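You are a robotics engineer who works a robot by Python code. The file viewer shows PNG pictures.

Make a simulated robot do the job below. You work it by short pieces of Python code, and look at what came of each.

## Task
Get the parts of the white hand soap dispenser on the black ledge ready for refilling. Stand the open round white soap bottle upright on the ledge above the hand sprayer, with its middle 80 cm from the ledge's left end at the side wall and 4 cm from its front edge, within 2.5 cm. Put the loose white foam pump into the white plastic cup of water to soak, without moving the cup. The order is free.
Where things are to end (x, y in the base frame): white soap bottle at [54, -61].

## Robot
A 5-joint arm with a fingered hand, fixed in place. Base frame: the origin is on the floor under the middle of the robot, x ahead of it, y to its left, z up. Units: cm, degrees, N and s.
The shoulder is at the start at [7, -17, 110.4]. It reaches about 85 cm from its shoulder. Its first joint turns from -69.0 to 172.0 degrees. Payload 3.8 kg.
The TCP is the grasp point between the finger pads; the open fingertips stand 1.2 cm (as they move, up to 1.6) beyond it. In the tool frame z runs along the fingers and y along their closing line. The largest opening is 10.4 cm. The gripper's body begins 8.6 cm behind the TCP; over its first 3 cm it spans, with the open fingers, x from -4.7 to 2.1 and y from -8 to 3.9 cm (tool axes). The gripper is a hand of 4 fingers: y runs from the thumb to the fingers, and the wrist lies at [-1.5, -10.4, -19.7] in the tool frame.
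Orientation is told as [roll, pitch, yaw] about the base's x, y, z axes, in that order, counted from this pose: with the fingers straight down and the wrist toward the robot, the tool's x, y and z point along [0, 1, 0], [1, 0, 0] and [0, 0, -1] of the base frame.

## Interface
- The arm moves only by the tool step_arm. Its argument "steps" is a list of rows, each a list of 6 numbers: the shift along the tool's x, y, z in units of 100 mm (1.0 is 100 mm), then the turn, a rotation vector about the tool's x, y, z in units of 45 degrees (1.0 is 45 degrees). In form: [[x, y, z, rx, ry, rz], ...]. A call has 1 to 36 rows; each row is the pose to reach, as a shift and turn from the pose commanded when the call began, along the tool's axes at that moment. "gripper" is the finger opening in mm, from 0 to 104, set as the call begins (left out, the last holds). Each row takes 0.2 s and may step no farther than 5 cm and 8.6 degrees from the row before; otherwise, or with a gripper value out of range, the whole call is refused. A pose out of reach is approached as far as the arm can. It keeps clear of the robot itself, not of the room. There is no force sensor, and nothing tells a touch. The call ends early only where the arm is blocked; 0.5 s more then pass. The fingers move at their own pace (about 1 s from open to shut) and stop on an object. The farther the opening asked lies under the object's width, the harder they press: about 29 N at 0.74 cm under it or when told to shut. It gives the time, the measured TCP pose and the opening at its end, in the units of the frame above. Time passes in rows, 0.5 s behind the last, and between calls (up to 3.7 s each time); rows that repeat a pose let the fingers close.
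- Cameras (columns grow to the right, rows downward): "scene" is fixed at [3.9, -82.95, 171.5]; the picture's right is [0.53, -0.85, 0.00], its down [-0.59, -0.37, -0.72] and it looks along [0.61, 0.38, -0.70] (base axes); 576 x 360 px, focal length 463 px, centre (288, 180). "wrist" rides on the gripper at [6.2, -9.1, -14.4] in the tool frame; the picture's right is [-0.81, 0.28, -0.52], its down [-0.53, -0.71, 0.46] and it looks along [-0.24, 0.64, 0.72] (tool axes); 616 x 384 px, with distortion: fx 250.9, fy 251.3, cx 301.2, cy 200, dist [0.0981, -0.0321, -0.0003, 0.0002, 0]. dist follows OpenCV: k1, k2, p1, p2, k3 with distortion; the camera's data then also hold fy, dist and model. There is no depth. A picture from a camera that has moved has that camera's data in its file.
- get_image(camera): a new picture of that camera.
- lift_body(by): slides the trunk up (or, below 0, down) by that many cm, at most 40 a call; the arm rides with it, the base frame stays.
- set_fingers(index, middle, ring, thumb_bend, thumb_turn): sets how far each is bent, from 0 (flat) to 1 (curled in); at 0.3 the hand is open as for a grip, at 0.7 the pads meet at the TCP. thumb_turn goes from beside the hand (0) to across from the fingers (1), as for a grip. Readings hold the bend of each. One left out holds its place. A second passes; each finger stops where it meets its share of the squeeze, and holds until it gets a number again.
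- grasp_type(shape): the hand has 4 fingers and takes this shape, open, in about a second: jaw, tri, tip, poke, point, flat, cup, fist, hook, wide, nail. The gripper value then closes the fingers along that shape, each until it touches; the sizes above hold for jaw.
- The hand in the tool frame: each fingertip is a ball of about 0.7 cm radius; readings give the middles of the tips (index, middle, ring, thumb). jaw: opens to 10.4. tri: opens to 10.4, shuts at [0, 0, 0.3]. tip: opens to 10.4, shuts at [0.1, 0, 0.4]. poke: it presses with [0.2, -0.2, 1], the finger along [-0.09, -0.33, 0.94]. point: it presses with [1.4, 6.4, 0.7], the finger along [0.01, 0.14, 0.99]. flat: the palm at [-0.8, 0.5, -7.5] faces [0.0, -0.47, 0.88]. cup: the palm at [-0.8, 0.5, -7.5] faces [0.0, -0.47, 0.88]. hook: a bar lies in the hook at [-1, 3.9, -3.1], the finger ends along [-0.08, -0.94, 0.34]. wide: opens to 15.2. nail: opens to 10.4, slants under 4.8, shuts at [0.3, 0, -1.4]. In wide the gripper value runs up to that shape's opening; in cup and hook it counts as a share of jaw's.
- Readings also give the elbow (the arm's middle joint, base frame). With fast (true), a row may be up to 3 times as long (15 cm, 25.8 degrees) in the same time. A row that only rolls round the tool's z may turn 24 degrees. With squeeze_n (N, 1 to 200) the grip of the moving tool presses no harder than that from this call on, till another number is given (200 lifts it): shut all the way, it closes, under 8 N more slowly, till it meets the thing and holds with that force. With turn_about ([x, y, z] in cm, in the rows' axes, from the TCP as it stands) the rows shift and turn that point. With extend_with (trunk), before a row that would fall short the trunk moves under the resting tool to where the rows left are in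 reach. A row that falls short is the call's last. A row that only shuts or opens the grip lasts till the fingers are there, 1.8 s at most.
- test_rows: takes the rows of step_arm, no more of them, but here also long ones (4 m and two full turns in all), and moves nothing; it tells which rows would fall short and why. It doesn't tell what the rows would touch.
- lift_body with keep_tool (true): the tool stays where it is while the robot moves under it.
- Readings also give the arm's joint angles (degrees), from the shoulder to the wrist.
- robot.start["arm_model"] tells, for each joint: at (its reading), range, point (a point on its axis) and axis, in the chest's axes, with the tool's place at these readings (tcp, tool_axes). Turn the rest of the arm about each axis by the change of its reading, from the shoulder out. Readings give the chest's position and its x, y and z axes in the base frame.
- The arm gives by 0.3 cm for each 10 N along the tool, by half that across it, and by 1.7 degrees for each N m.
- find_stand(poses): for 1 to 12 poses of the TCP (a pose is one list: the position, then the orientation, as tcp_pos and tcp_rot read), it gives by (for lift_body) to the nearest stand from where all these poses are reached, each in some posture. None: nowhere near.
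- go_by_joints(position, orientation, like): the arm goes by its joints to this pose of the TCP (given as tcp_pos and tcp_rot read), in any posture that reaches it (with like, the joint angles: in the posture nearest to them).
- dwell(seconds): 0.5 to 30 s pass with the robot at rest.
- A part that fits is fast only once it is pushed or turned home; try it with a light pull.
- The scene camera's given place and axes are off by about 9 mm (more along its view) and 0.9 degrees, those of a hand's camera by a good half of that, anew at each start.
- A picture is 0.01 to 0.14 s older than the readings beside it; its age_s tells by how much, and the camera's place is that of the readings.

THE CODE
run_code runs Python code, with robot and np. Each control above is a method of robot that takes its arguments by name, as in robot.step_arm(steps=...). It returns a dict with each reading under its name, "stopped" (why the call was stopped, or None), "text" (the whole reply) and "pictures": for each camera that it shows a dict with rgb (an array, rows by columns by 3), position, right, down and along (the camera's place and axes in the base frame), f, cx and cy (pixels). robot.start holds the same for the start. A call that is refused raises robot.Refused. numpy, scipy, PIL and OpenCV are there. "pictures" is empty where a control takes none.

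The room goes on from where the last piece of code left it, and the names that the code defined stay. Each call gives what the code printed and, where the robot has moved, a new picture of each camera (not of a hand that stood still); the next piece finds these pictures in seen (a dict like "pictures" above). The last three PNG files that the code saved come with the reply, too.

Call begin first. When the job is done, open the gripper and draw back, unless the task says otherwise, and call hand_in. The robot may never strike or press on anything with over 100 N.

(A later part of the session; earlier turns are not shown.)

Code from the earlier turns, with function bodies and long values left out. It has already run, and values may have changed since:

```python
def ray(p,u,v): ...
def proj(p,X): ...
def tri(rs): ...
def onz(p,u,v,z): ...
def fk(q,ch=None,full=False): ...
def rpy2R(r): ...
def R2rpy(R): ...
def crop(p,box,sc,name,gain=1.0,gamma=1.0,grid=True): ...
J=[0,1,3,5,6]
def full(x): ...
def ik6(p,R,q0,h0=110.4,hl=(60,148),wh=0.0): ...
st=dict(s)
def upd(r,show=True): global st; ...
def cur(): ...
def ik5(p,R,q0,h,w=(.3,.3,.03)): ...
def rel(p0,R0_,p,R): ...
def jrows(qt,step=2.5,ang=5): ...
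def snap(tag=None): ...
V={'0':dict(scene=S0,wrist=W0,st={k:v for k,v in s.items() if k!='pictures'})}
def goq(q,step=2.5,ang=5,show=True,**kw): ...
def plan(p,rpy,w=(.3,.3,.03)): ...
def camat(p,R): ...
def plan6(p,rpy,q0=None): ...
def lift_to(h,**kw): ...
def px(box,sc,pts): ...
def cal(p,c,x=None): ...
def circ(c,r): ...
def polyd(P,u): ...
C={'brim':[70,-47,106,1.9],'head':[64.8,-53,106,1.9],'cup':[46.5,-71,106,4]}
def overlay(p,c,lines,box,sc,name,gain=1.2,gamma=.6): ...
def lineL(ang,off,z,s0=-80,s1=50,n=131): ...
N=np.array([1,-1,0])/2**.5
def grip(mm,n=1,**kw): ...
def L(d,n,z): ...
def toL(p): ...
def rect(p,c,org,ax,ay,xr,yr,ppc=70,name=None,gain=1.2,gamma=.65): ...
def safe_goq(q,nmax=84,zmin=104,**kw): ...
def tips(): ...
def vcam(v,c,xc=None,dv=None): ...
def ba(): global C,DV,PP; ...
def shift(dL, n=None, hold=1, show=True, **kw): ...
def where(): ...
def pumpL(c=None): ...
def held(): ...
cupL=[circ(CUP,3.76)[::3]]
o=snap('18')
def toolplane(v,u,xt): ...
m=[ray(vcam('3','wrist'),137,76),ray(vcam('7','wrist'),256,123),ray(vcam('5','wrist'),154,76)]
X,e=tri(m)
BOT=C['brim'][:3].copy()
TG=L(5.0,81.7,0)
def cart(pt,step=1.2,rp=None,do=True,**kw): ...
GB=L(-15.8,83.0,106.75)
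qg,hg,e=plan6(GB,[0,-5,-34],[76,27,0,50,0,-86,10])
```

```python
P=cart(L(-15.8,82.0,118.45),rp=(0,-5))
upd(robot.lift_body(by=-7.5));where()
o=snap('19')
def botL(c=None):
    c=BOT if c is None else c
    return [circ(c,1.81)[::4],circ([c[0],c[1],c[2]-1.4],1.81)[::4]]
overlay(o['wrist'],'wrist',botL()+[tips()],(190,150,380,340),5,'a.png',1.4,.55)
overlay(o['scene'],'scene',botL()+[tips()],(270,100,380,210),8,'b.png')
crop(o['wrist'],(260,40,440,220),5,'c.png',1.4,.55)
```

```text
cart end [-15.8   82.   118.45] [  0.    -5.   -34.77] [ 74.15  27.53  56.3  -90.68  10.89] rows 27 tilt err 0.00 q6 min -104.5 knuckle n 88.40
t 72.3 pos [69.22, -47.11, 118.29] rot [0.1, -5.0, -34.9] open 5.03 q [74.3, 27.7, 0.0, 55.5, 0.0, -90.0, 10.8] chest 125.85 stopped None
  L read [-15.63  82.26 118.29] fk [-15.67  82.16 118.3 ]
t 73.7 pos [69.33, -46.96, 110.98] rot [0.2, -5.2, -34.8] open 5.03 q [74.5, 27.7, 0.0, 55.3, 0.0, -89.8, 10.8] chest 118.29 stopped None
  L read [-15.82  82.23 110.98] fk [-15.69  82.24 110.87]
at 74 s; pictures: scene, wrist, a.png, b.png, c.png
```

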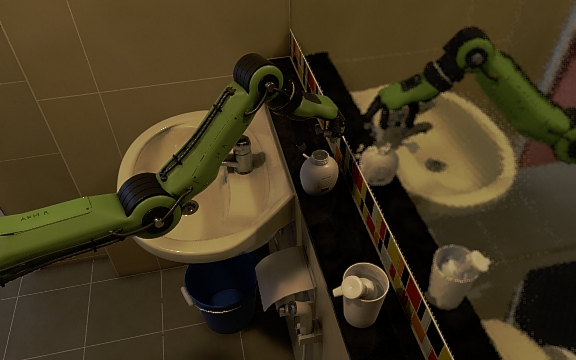

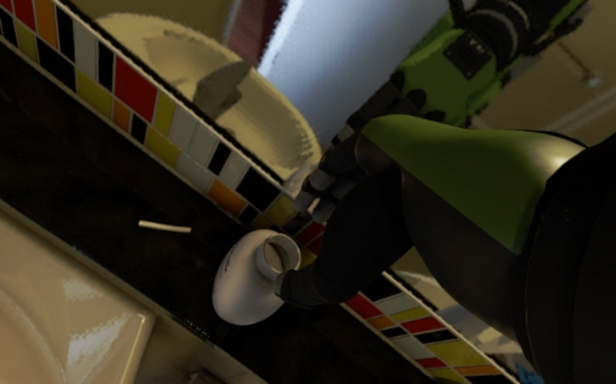

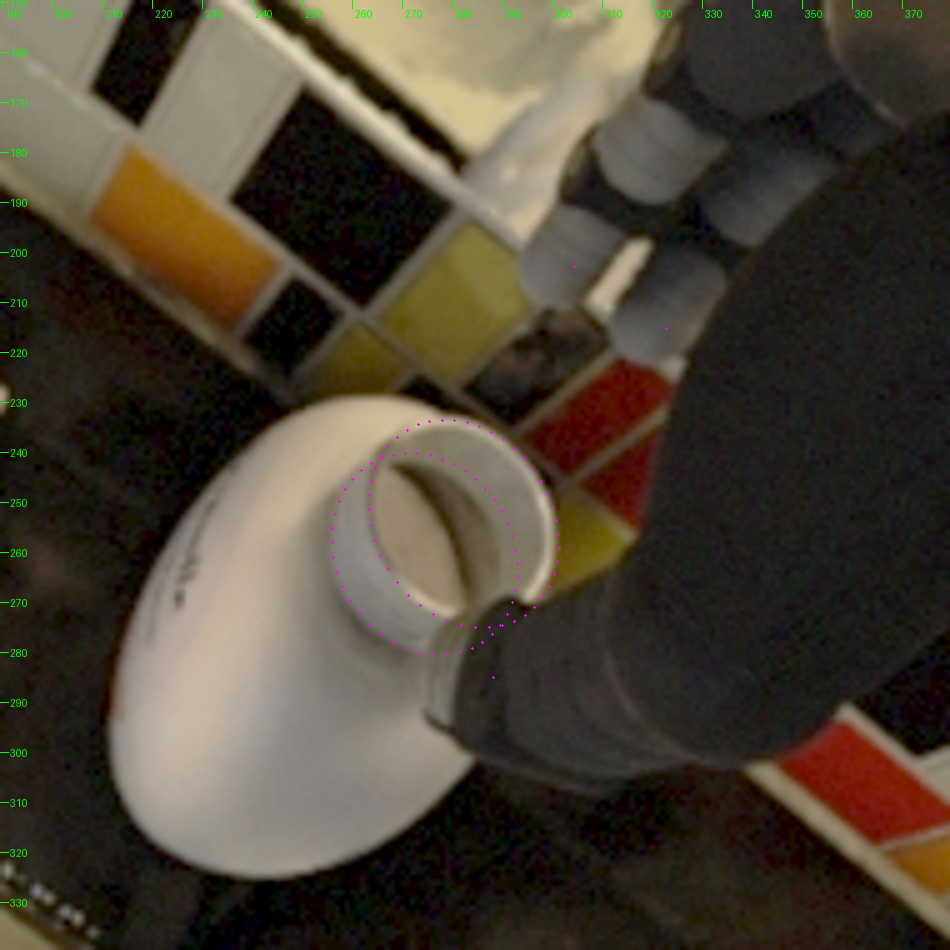

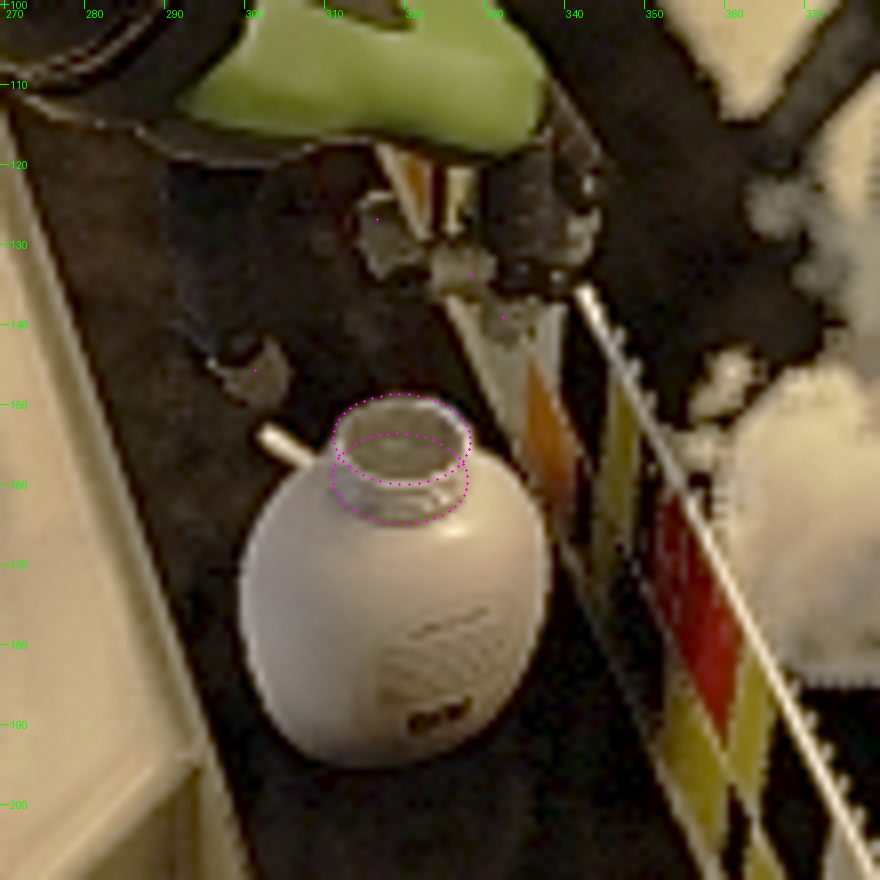

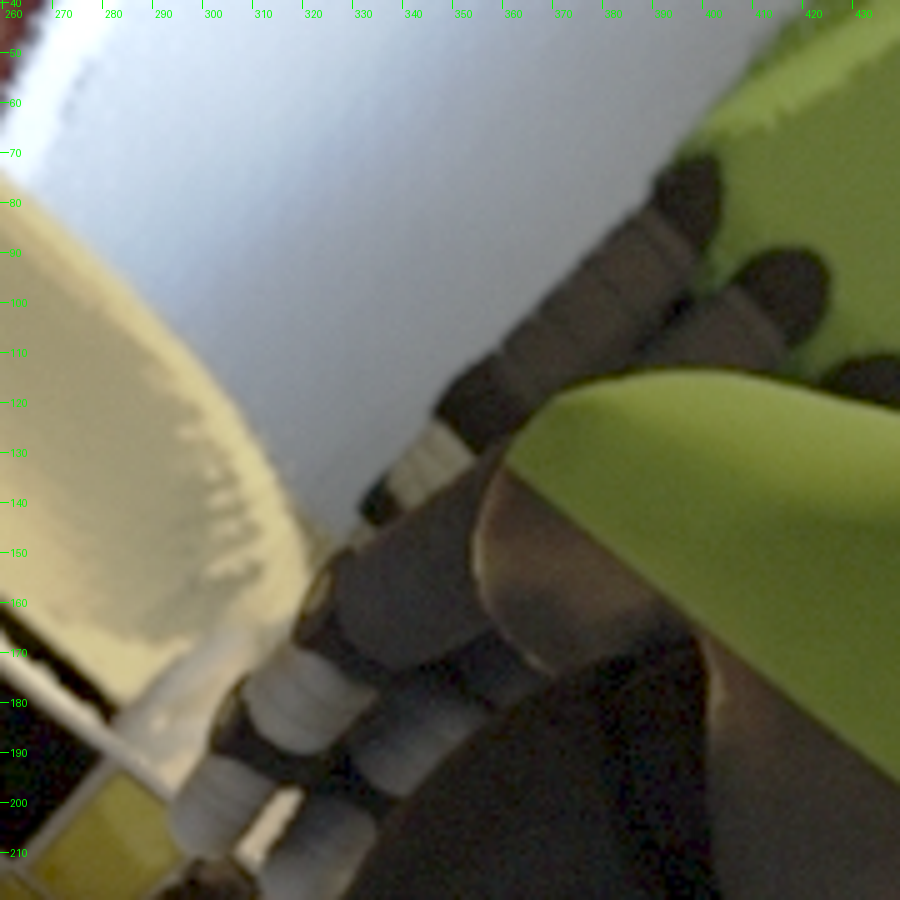

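```python
P=cart(L(-15.8,83.0,110.9),step=.5)
upd(robot.lift_body(by=-2));where()
print(toL(tips()))
T=toL(tips());mid=((T[0]+T[1])/2+T[3])/2;print('mid',mid)
if abs(mid[0]+15.8)<.3 and abs(mid[1]-83.06)<.3:
    upd(robot.lift_body(by=float(106.45-mid[2])));where()
print(toL(tips()))
o=snap('20')
overlay(o['wrist'],'wrist',botL()+[tips()],(190,150,380,340),5,'a.png',1.4,.55)
overlay(o['scene'],'scene',botL()+[tips()],(270,100,380,210),8,'b.png')
```

```text
cart end [-15.8  83.  110.9] [  0.09  -5.21 -34.19] [ 76.    27.63  52.07 -87.81   9.76] rows 2 tilt err 0.00 q6 min -89.0 knuckle n 89.28
t 74.5 pos [69.89, -47.37, 110.62] rot [0.2, -5.0, -34.3] open 5.03 q [75.8, 27.6, 0.0, 52.2, 0.0, -87.9, 10.0] chest 118.29 stopped None
  L read [-15.92  82.92 110.62] fk [-15.85  82.88 110.75]
t 75.5 pos [69.86, -47.35, 108.85] rot [0.1, -5.0, -34.4] open 5.03 q [75.5, 27.6, 0.0, 52.3, 0.0, -87.7, 10.1] chest 116.66 stopped None
  L read [-15.92  82.88 108.85] fk [-15.82  82.93 108.9 ]
[[-17.42  85.9  108.76]
 [-15.59  86.22 108.74]
 [-13.32  82.11 114.34]
 [-15.43  79.65 108.29]]
mid [-15.96  82.85 108.52]
t 76.5 pos [69.85, -47.48, 106.89] rot [0.1, -5.0, -34.4] open 5.03 q [75.4, 27.6, 0.0, 52.2, 0.0, -87.6, 10.1] chest 114.56 stopped None
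  L read [-15.82  82.96 106.89] fk [-15.84  82.8  106.65]
[[-17.32  85.98 106.8 ]
 [-15.49  86.3  106.78]
 [-13.22  82.2  112.38]
 [-15.33  79.74 106.33]]
at 76 s; pictures: scene, wrist, a.png, b.png
```

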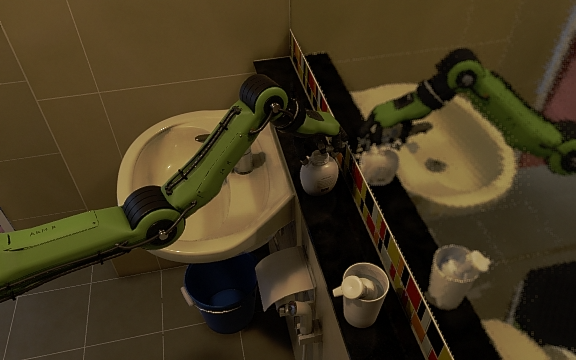

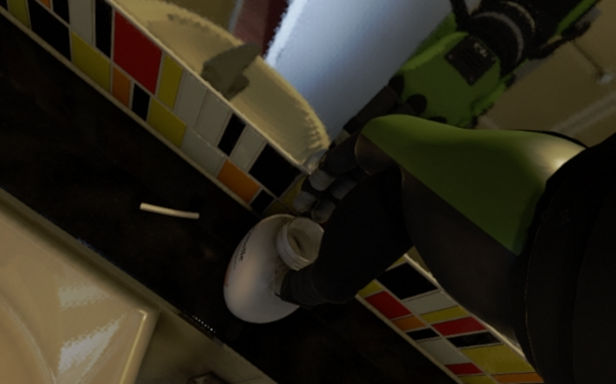

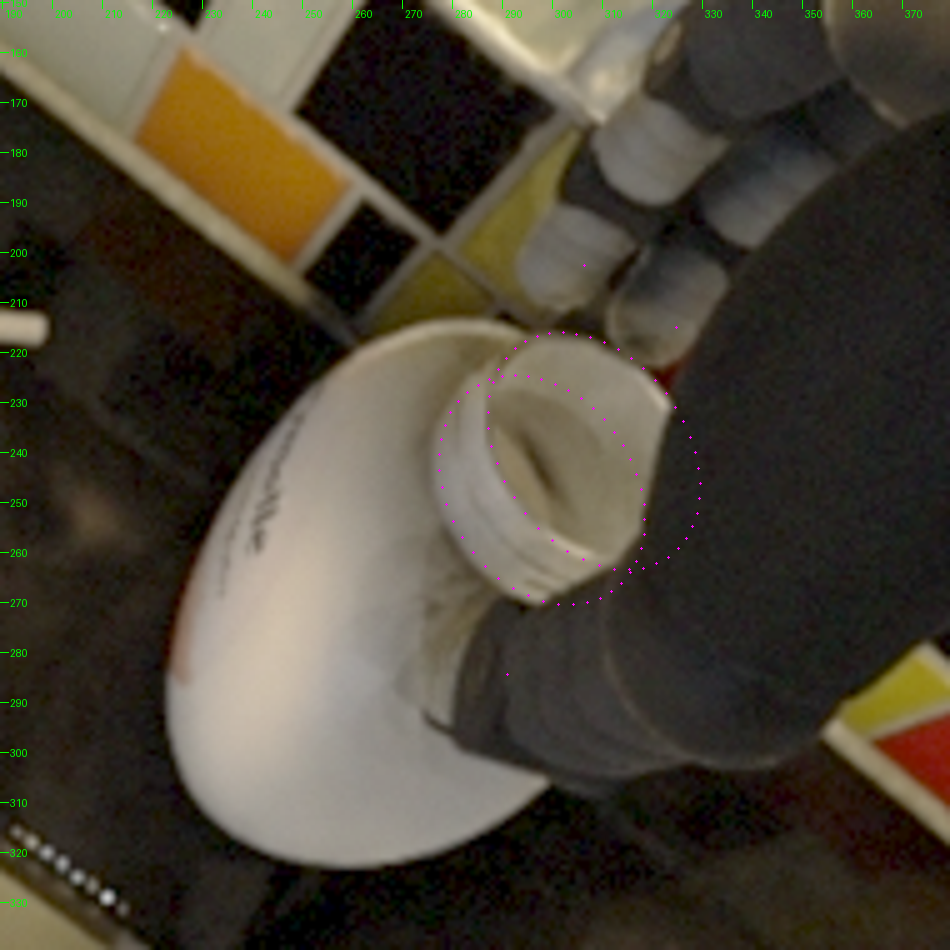

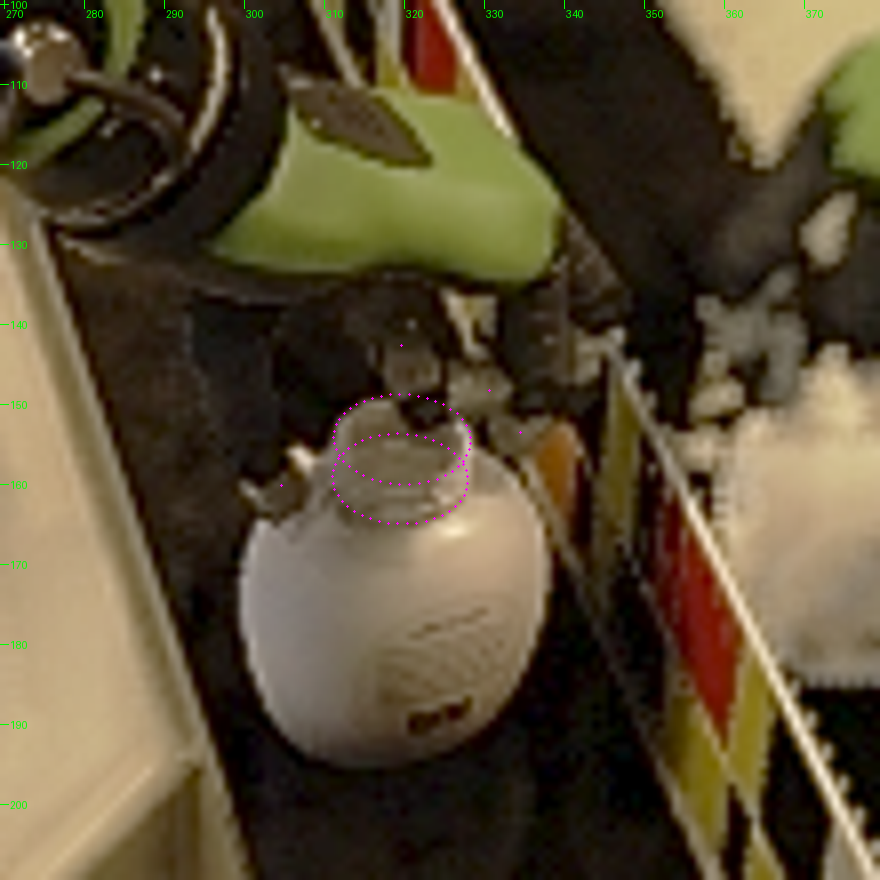

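```python
shift((0.03,.08,-.15))
grip(20,n=4,squeeze_n=7)
grip(20,n=3,squeeze_n=14)
where();print(toL(tips()))
o=snap('21')
overlay(o['wrist'],'wrist',botL()+[tips()],(190,150,380,340),5,'a.png',1.4,.55)
overlay(o['scene'],'scene',botL()+[tips()],(270,100,380,210),8,'b.png')
```

```text
t 77.0 pos [69.87, -47.31, 106.56] rot [0.1, -5.0, -34.4] open 5.03 q [75.3, 27.6, 0.0, 52.1, 0.0, -87.4, 10.2] chest 114.56 stopped None
  L read [-15.95  82.86 106.56] fk [-15.86  82.88 106.52]
grip 20 open 2.96 [0.6, 0.59, 1.0, 0.58, 1.0] [[0.93, 2.02, 0.39], [-0.95, 2.29, 0.43], [-2.56, -0.7, -6.25], [-0.12, -2.21, 0.35]] None
grip 20 open 2.84 [0.61, 0.59, 1.0, 0.58, 1.0] [[1.02, 1.9, 0.34], [-0.95, 2.29, 0.43], [-2.53, -0.45, -6.5], [0.16, -2.2, 0.23]] None
  L read [-15.92  82.84 106.58] fk [-15.84  82.87 106.45]
[[-17.27  84.54 106.41]
 [-15.41  85.29 106.35]
 [-13.23  82.32 113.01]
 [-15.68  80.67 106.16]]
at 79 s; pictures: scene, wrist, a.png, b.png
```

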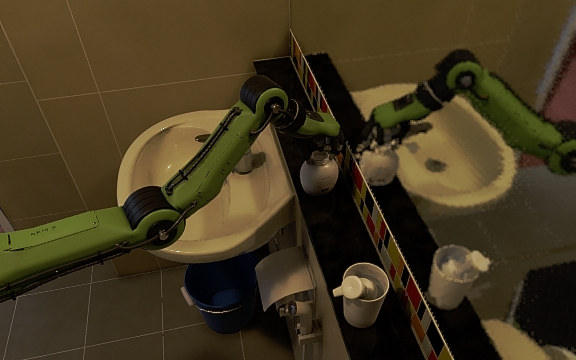

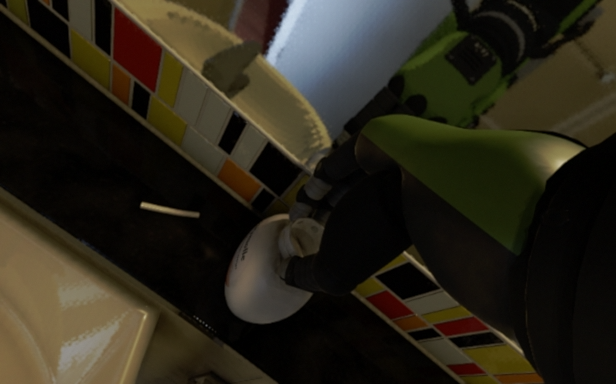

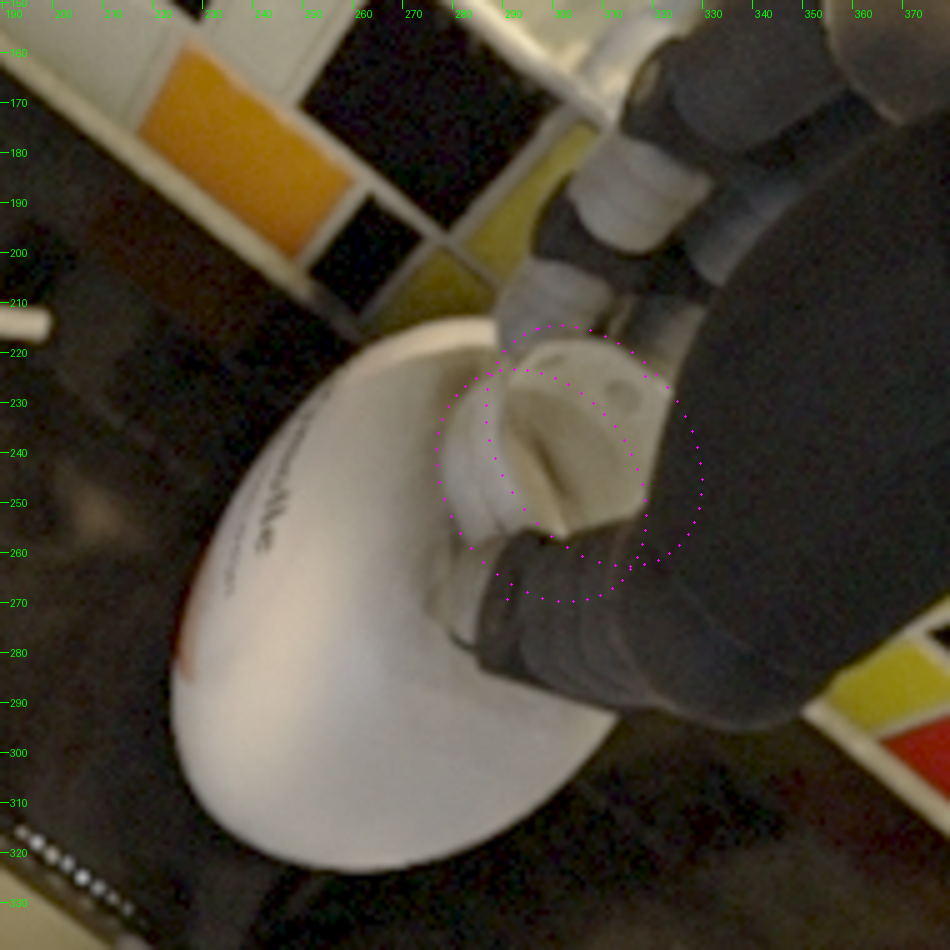

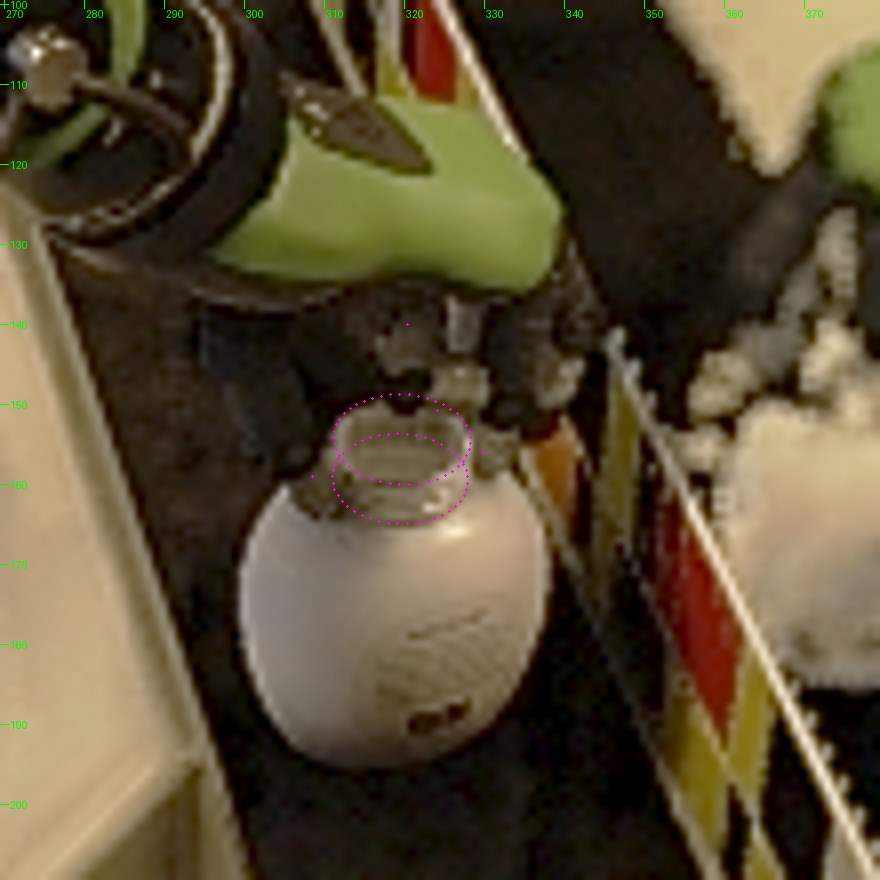

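```python
Zg=cur()[0][2];Hg=st['chest position'][2]
upd(robot.lift_body(by=1.2));where();print(st['fingertips'])
upd(robot.dwell(seconds=1));print(st['fingertips'])
o=snap('22')
crop(o['wrist'],(190,150,380,340),5,'a.png',1.4,.55)
crop(o['scene'],(270,100,380,210),8,'b.png',1.2,.6)
```

```text
t 80.2 pos [69.94, -47.48, 107.71] rot [0.1, -4.9, -34.4] open 2.74 q [75.4, 27.6, 0.0, 51.9, 0.0, -87.3, 10.1] chest 115.67 stopped None
  L read [-15.88  83.03 107.71] fk [-15.89  82.99 107.63]
[[1.02, 1.9, 0.34], [-1.07, 2.21, 0.47], [-2.53, -0.45, -6.5], [0.16, -2.2, 0.23]]
t 81.2 pos [69.95, -47.53, 107.64] rot [0.1, -5.0, -34.4] open 2.69 q [75.5, 27.6, 0.0, 51.9, 0.0, -87.3, 10.1] chest 115.67 stopped None
[[0.83, 1.9, 0.37], [-0.98, 2.09, 0.37], [-2.53, -0.45, -6.5], [0.0, -2.21, 0.28]]
at 81 s; pictures: scene, wrist, a.png, b.png
```

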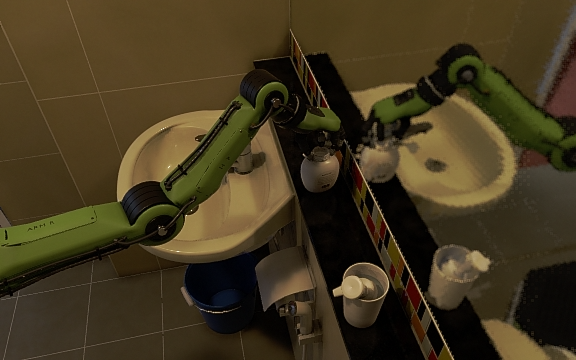

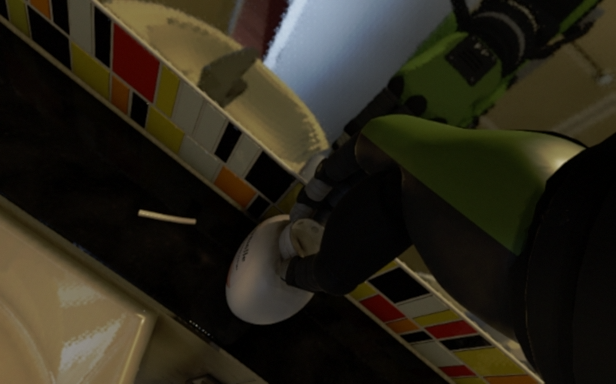

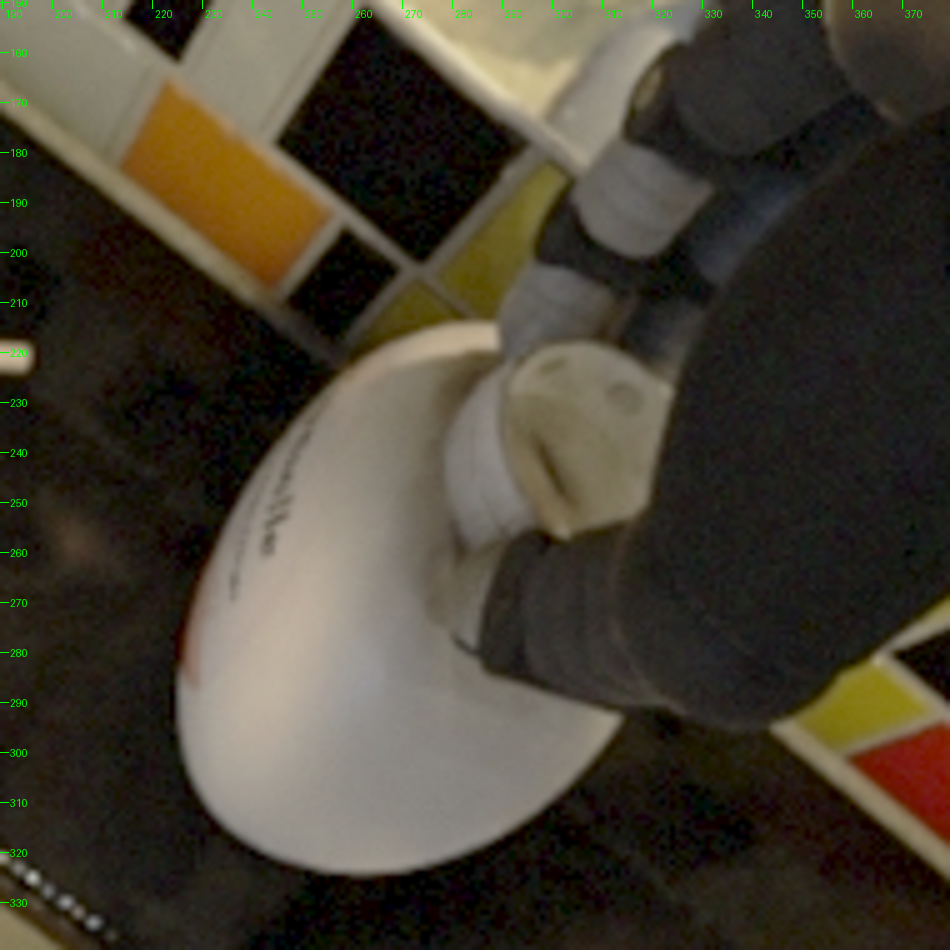

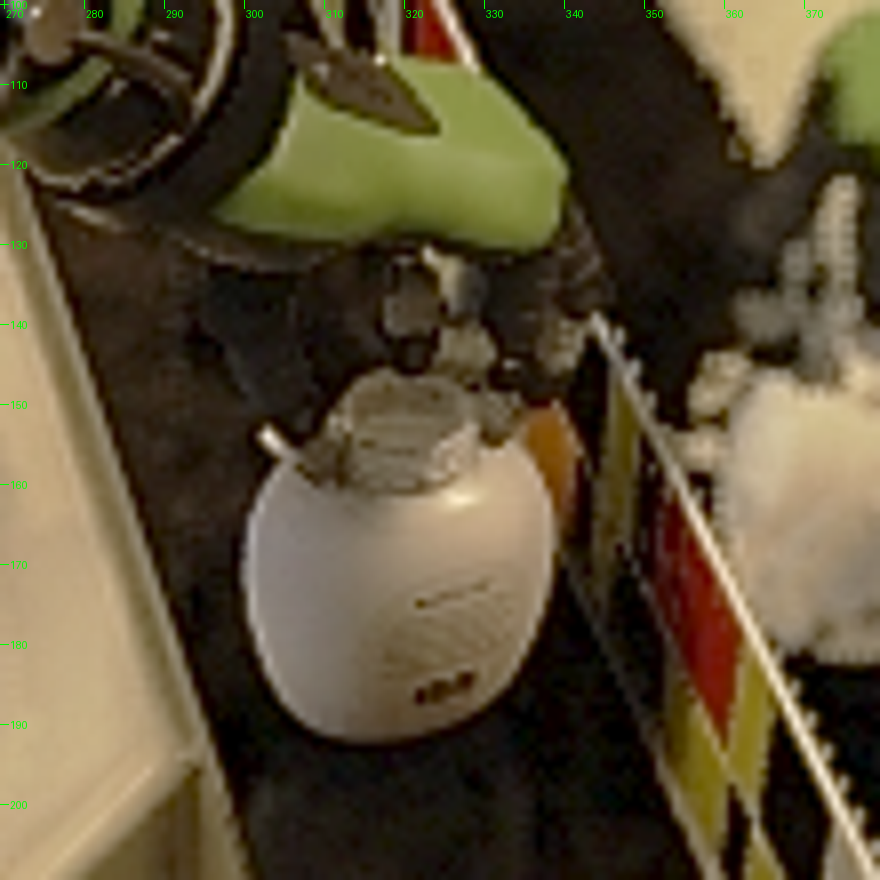

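```python
def neck_in_hand():
    t=V['21']['st'];return rpy2R(t['tcp_rot']).T@(BOT-np.array(t['tcp_pos']))
NB=neck_in_hand();print(NB)
upd(robot.lift_body(by=.6))
z0=Zg+1.7
for i,(d_,n_) in enumerate([(-9,82.6),(-2,82.1),(4.95,81.55)]):
    P=cart(L(d_,n_,z0+2.8),step=.7,rp=(0.1,-5))
    if P is None: break
    upd(robot.lift_body(by=float(z0-cur()[0][2])));where();print(st['fingertips'])
    if st['opening']<2.4: print('check grip');break
o=snap('23')
p,R=cur();bc=p+R@NB;print('neck',bc,toL(bc))
overlay(o['wrist'],'wrist',botL(bc),(190,150,380,340),5,'a.png',1.4,.55)
overlay(o['scene'],'scene',botL(bc),(280,160,420,340),6,'b.png')
```

```text
[-0.17  0.29 -0.31]
t 82.1 pos [70.09, -47.51, 108.37] rot [0.1, -4.9, -34.4] open 2.63 q [75.5, 27.6, 0.0, 51.7, 0.0, -87.2, 10.1] chest 116.36 stopped None
cart end [ -9.    82.6  111.08] [  0.1  -5.  -42.5] [ 73.97  33.54  60.23 -95.53  13.33] rows 11 tilt err 0.00 q6 min -95.5 knuckle n 89.41
t 84.5 pos [64.79, -51.92, 111.2] rot [-0.1, -5.0, -42.1] open 2.64 q [74.1, 33.4, 0.0, 60.1, 0.0, -95.4, 13.1] chest 116.35 stopped None
  L read [ -9.1   82.53 111.2 ] fk [ -9.08  82.59 111.12]
t 85.5 pos [64.7, -51.87, 108.19] rot [-0.1, -5.0, -42.1] open 2.61 q [74.2, 33.5, 0.0, 60.1, 0.0, -95.5, 13.0] chest 113.33 stopped None
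  L read [ -9.07  82.43 108.19] fk [ -9.04  82.54 108.2 ]
[[0.75, 1.66, 0.31], [-0.91, 2.2, 0.45], [-2.53, -0.45, -6.5], [0.0, -2.21, 0.28]]
cart end [ -2.    82.1  111.08] [  0.1   -5.   -49.73] [  74.95   39.79   64.13 -101.37   14.54] rows 11 tilt err 0.00 q6 min -101.4 knuckle n 88.69
t 88.0 pos [59.55, -56.61, 111.11] rot [0.0, -4.8, -49.5] open 2.62 q [75.0, 39.7, 0.0, 63.8, 0.0, -101.3, 14.4] chest 113.33 stopped None
  L read [ -2.08  82.14 111.11] fk [ -2.09  82.09 110.94]
t 89.0 pos [59.58, -56.46, 108.3] rot [0.1, -4.9, -49.9] open 2.57 q [74.7, 39.7, 0.0, 64.1, 0.0, -101.2, 14.9] chest 110.83 stopped None
  L read [ -2.21  82.05 108.3 ] fk [ -2.18  82.09 108.36]
[[0.78, 1.73, 0.45], [-1.02, 2.18, 0.45], [-2.53, -0.45, -6.5], [0.05, -2.22, 0.28]]
cart end [  4.95  81.55 111.08] [  0.1   -5.   -56.18] [  76.66   46.05   65.28 -104.85   14.53] rows 11 tilt err 0.00 q6 min -104.8 knuckle n 88.30
t 91.7 pos [54.13, -61.26, 110.88] rot [-0.1, -4.8, -55.8] open 2.6 q [76.9, 46.0, 0.0, 64.7, 0.0, -104.6, 14.1] chest 110.83 stopped None
  L read [  5.04  81.59 110.88] fk [  4.92  81.62 111.01]
t 92.7 pos [54.12, -61.2, 108.39] rot [-0.1, -5.0, -55.8] open 2.6 q [77.1, 46.0, 0.0, 64.7, 0.0, -104.6, 14.0] chest 108.05 stopped None
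  L read [  5.01  81.54 108.39] fk [  5.06  81.56 108.39]
[[0.78, 1.73, 0.45], [-1.02, 2.18, 0.45], [-2.53, -0.45, -6.5], [-0.01, -2.24, 0.32]]
neck [ 54.13 -61.51 108.72] [  5.22  81.77 108.72]
at 93 s; pictures: scene, wrist, a.png, b.png
```

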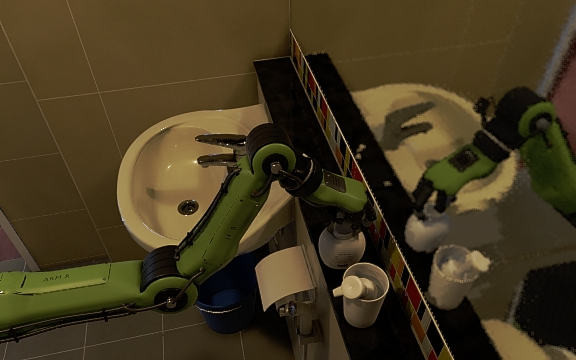

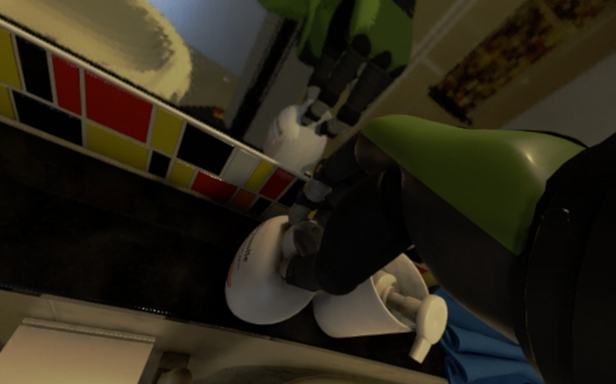

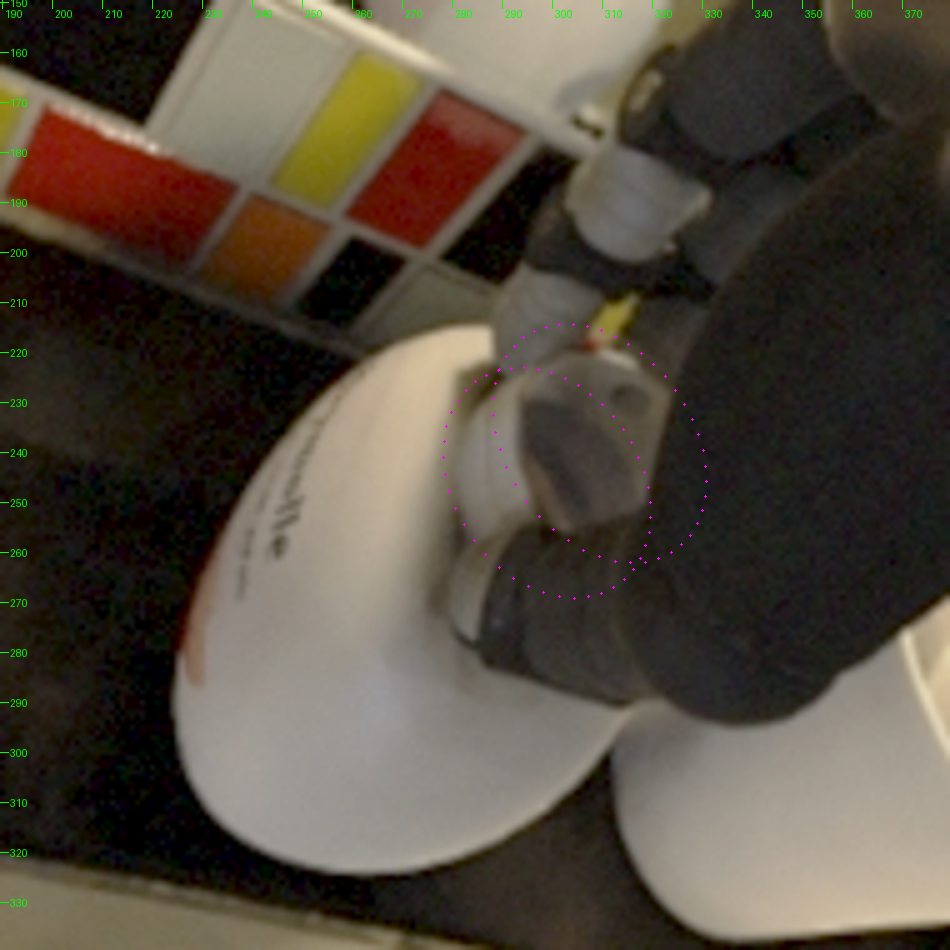

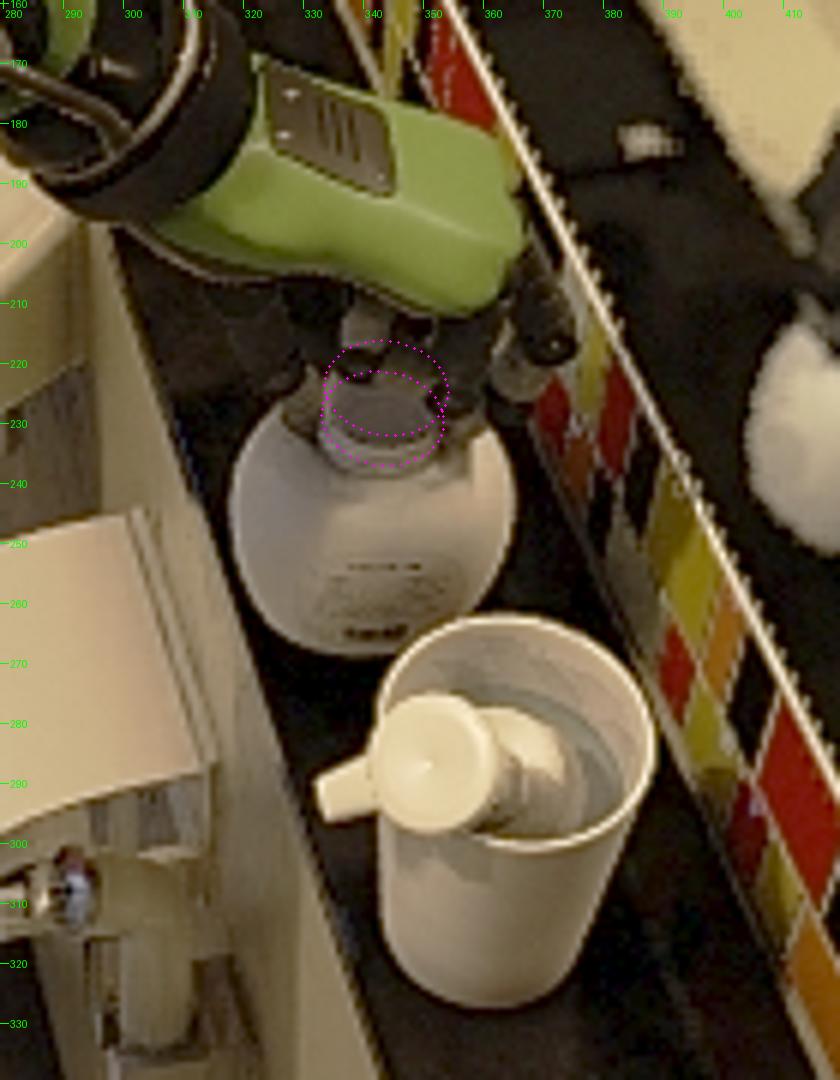

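```python
shift((-.4,.1,0))
upd(robot.lift_body(by=-1.1));where()
dz=Zg-0.08-cur()[0][2]
shift((0,0,dz),n=5,hold=2)
o=snap('24')
p,R=cur();bc=p+R@NB;print('neck',bc,toL(bc),st['fingertips'])
overlay(o['wrist'],'wrist',botL(bc),(190,150,380,340),5,'a.png',1.4,.55)
overlay(o['scene'],'scene',botL(bc),(280,160,420,340),6,'b.png')
```

```text
t 94.0 pos [54.43, -61.09, 108.25] rot [0.3, -5.2, -55.9] open 2.68 q [76.7, 45.7, 0.0, 65.1, 0.0, -104.4, 14.7] chest 108.05 stopped None
  L read [  4.71  81.68 108.25] fk [  4.66  81.63 108.27]
t 94.9 pos [54.57, -60.92, 107.19] rot [0.3, -5.2, -55.9] open 2.65 q [76.7, 45.7, 0.0, 65.1, 0.0, -104.4, 14.7] chest 106.93 stopped None
  L read [  4.49  81.66 107.19] fk [  4.54  81.67 107.15]
t 96.4 pos [54.54, -60.94, 106.71] rot [0.0, -5.2, -56.2] open 2.6 q [76.0, 45.7, 0.0, 65.3, 0.0, -104.2, 15.1] chest 106.94 stopped None
  L read [  4.53  81.66 106.71] fk [  4.48  81.73 106.74]
neck [ 54.55 -61.25 107.04] [  4.74  81.88 107.04] [[0.93, 1.69, 0.27], [-0.82, 2.25, 0.37], [-2.53, -0.45, -6.5], [-0.02, -2.24, 0.23]]
at 96 s; pictures: scene, wrist, a.png, b.png
```

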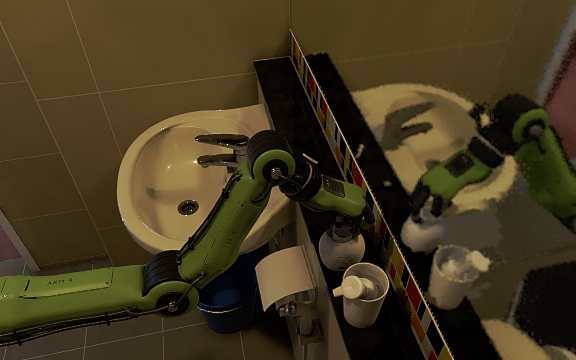

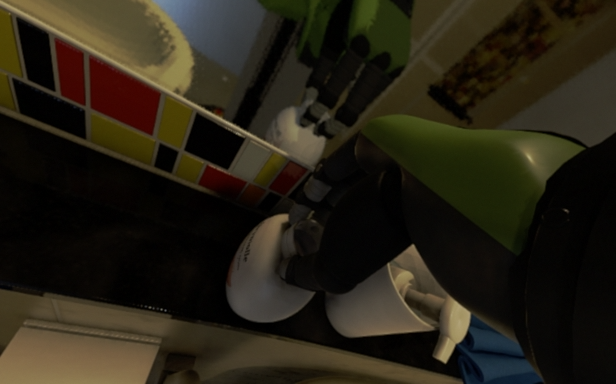

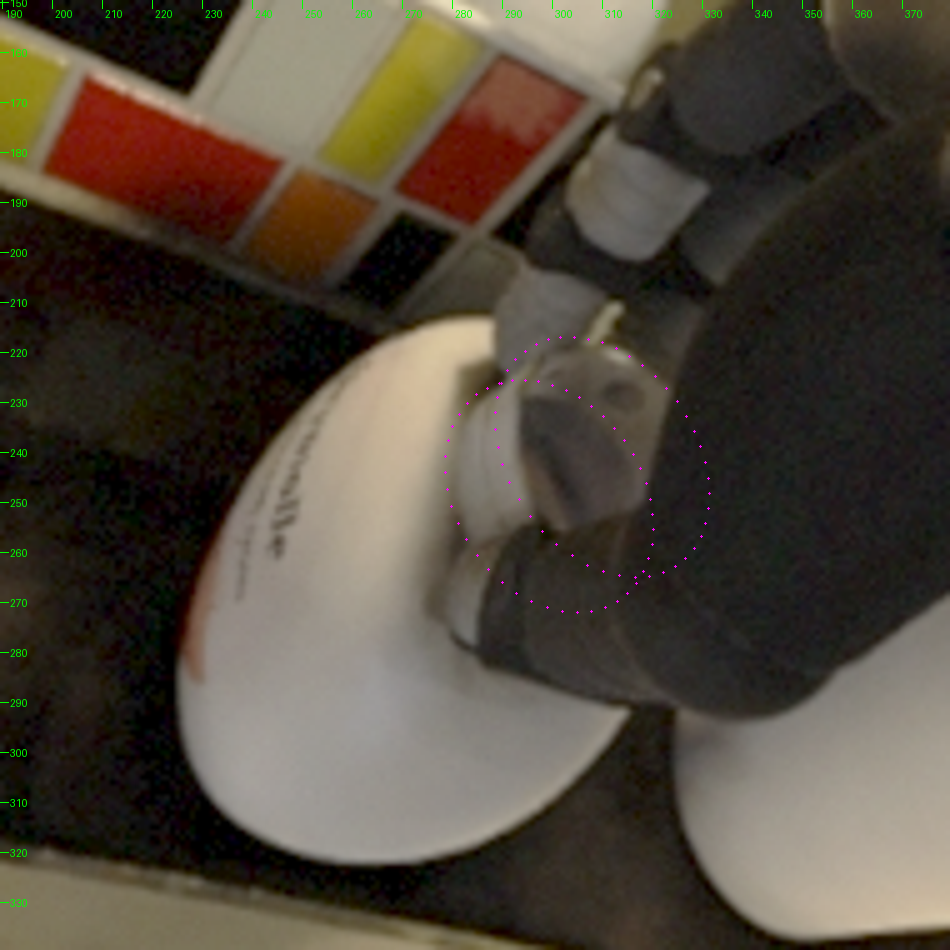

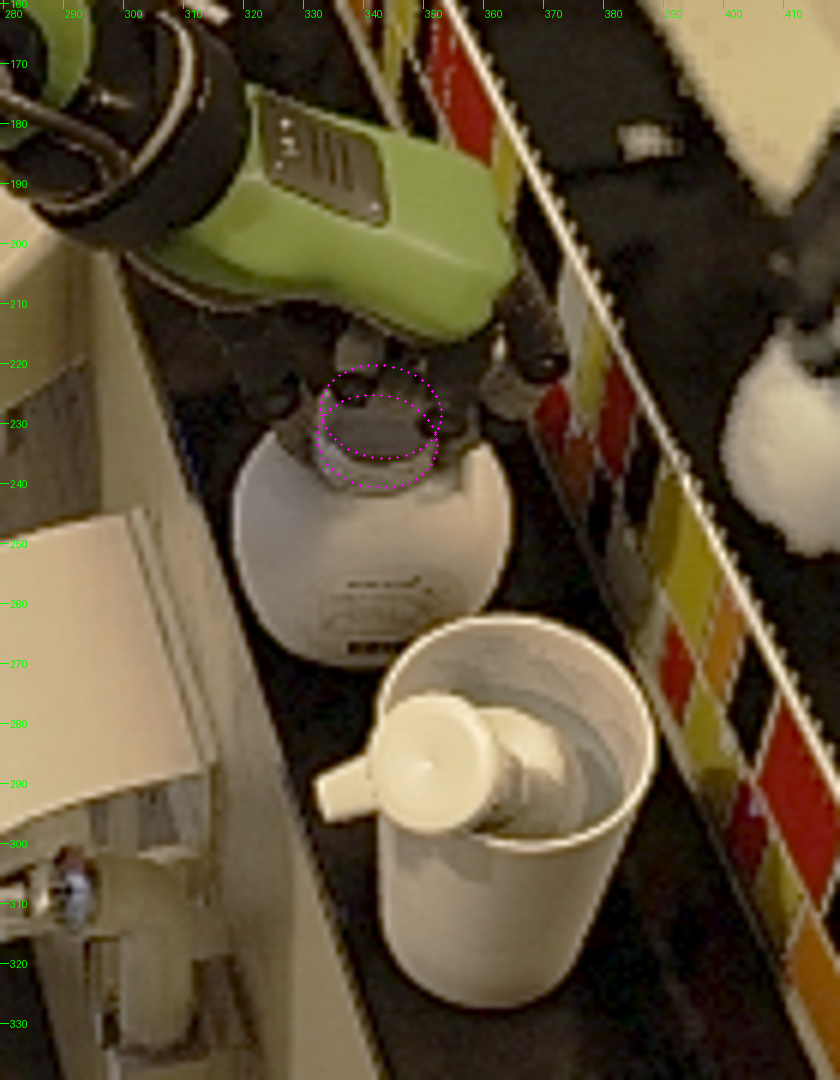

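```python
grip(20,n=2,squeeze_n=4)
grip(38,n=3)
grip(54,n=3)
where()
o=snap('25')
overlay(o['wrist'],'wrist',[tips()],(190,150,380,340),5,'a.png',1.4,.55)
overlay(o['scene'],'scene',[tips()],(280,160,420,340),6,'b.png')
```

```text
grip 20 open 2.73 [0.61, 0.59, 1.0, 0.59, 1.0] [[0.86, 1.79, 0.39], [-0.9, 2.15, 0.31], [-2.53, -0.45, -6.5], [0.11, -2.3, 0.29]] None
grip 38 open 3.68 [0.55, 0.55, 0.95, 0.56, 1.0] [[0.91, 2.55, 0.42], [-0.77, 2.69, 0.4], [-2.52, -0.71, -5.64], [0.05, -2.68, 0.34]] None
grip 54 open 5.24 [0.49, 0.49, 0.95, 0.5, 1.0] [[0.91, 3.41, 0.42], [-0.74, 3.42, 0.41], [-2.52, -0.71, -5.64], [-0.01, -3.52, 0.27]] None
  L read [  4.54  81.78 106.62] fk [  4.51  81.79 106.64]
at 100 s; pictures: scene, wrist, a.png, b.png
```

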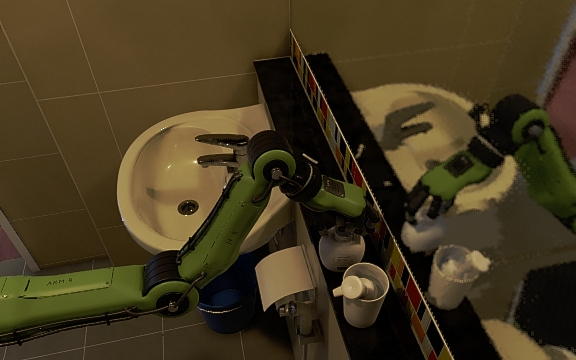

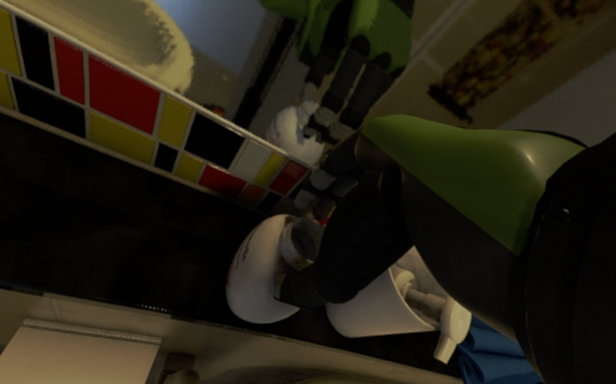

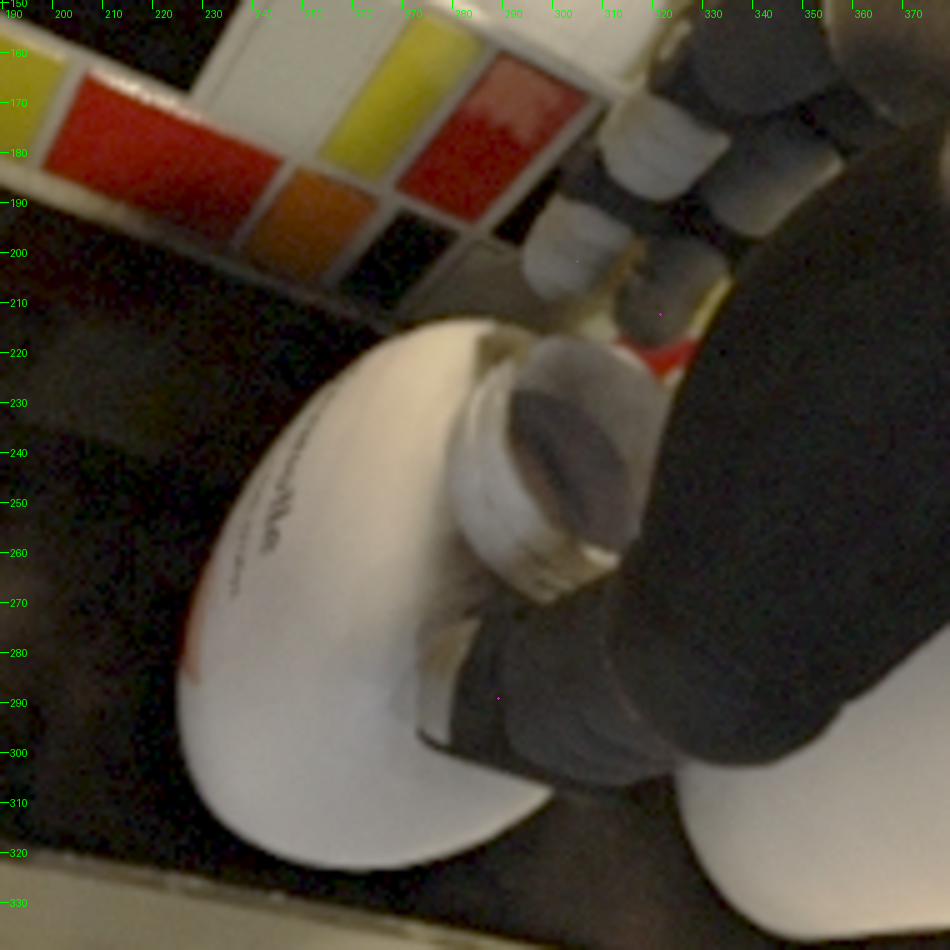

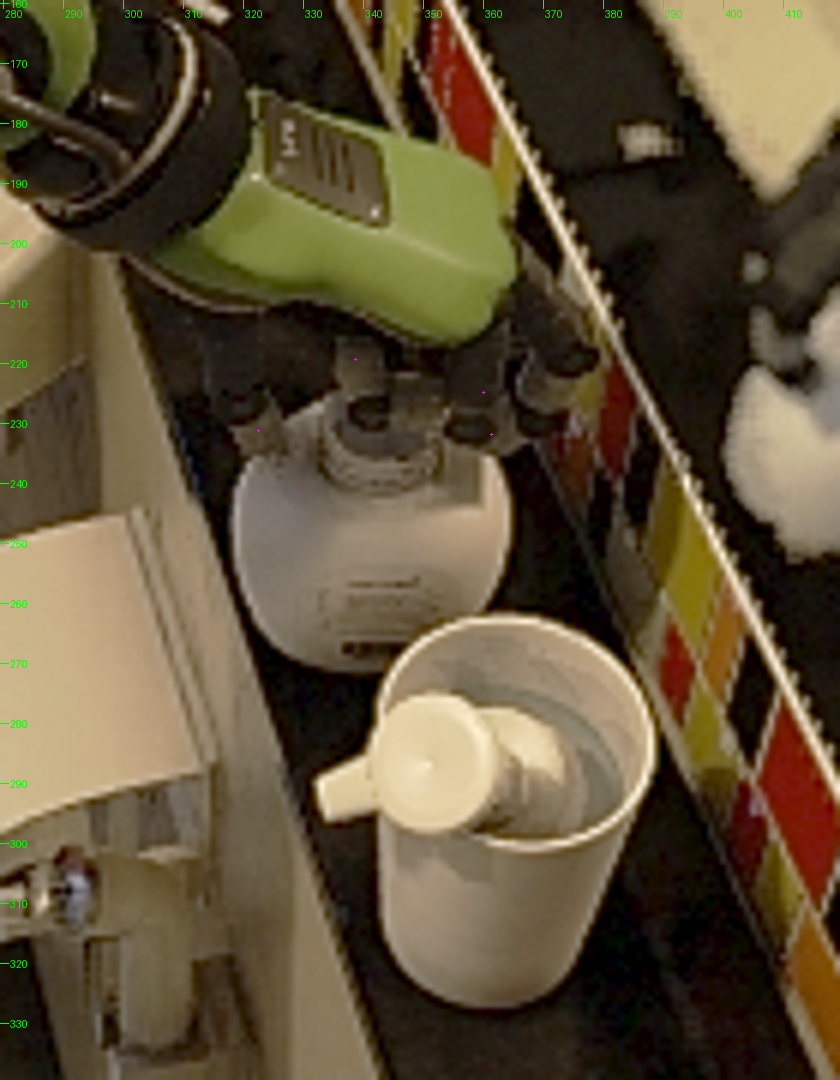

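```python
upd(robot.lift_body(by=3));upd(robot.lift_body(by=11));where()
o=snap('26')
g=L(4.95,81.85,106.91)
overlay(o['wrist'],'wrist',botL(g)[:1]+cupL,(170,170,400,384),4,'a.png',1.4,.55)
overlay(o['scene'],'scene',botL(g)[:1]+cupL,(300,200,420,340),8,'b.png')
```

```text
t 101.1 pos [54.55, -61.17, 109.6] rot [0.4, -5.1, -56.0] open 5.24 q [76.6, 45.7, 0.0, 64.9, 0.0, -104.2, 14.8] chest 109.49 stopped None
t 102.9 pos [54.69, -60.94, 120.45] rot [0.1, -5.1, -56.1] open 5.24 q [76.2, 45.7, 0.0, 65.0, 0.0, -104.1, 15.0] chest 120.59 stopped None
  L read [  4.42  81.76 120.45] fk [  4.46  81.82 120.41]
at 103 s; pictures: scene, wrist, a.png, b.png
```

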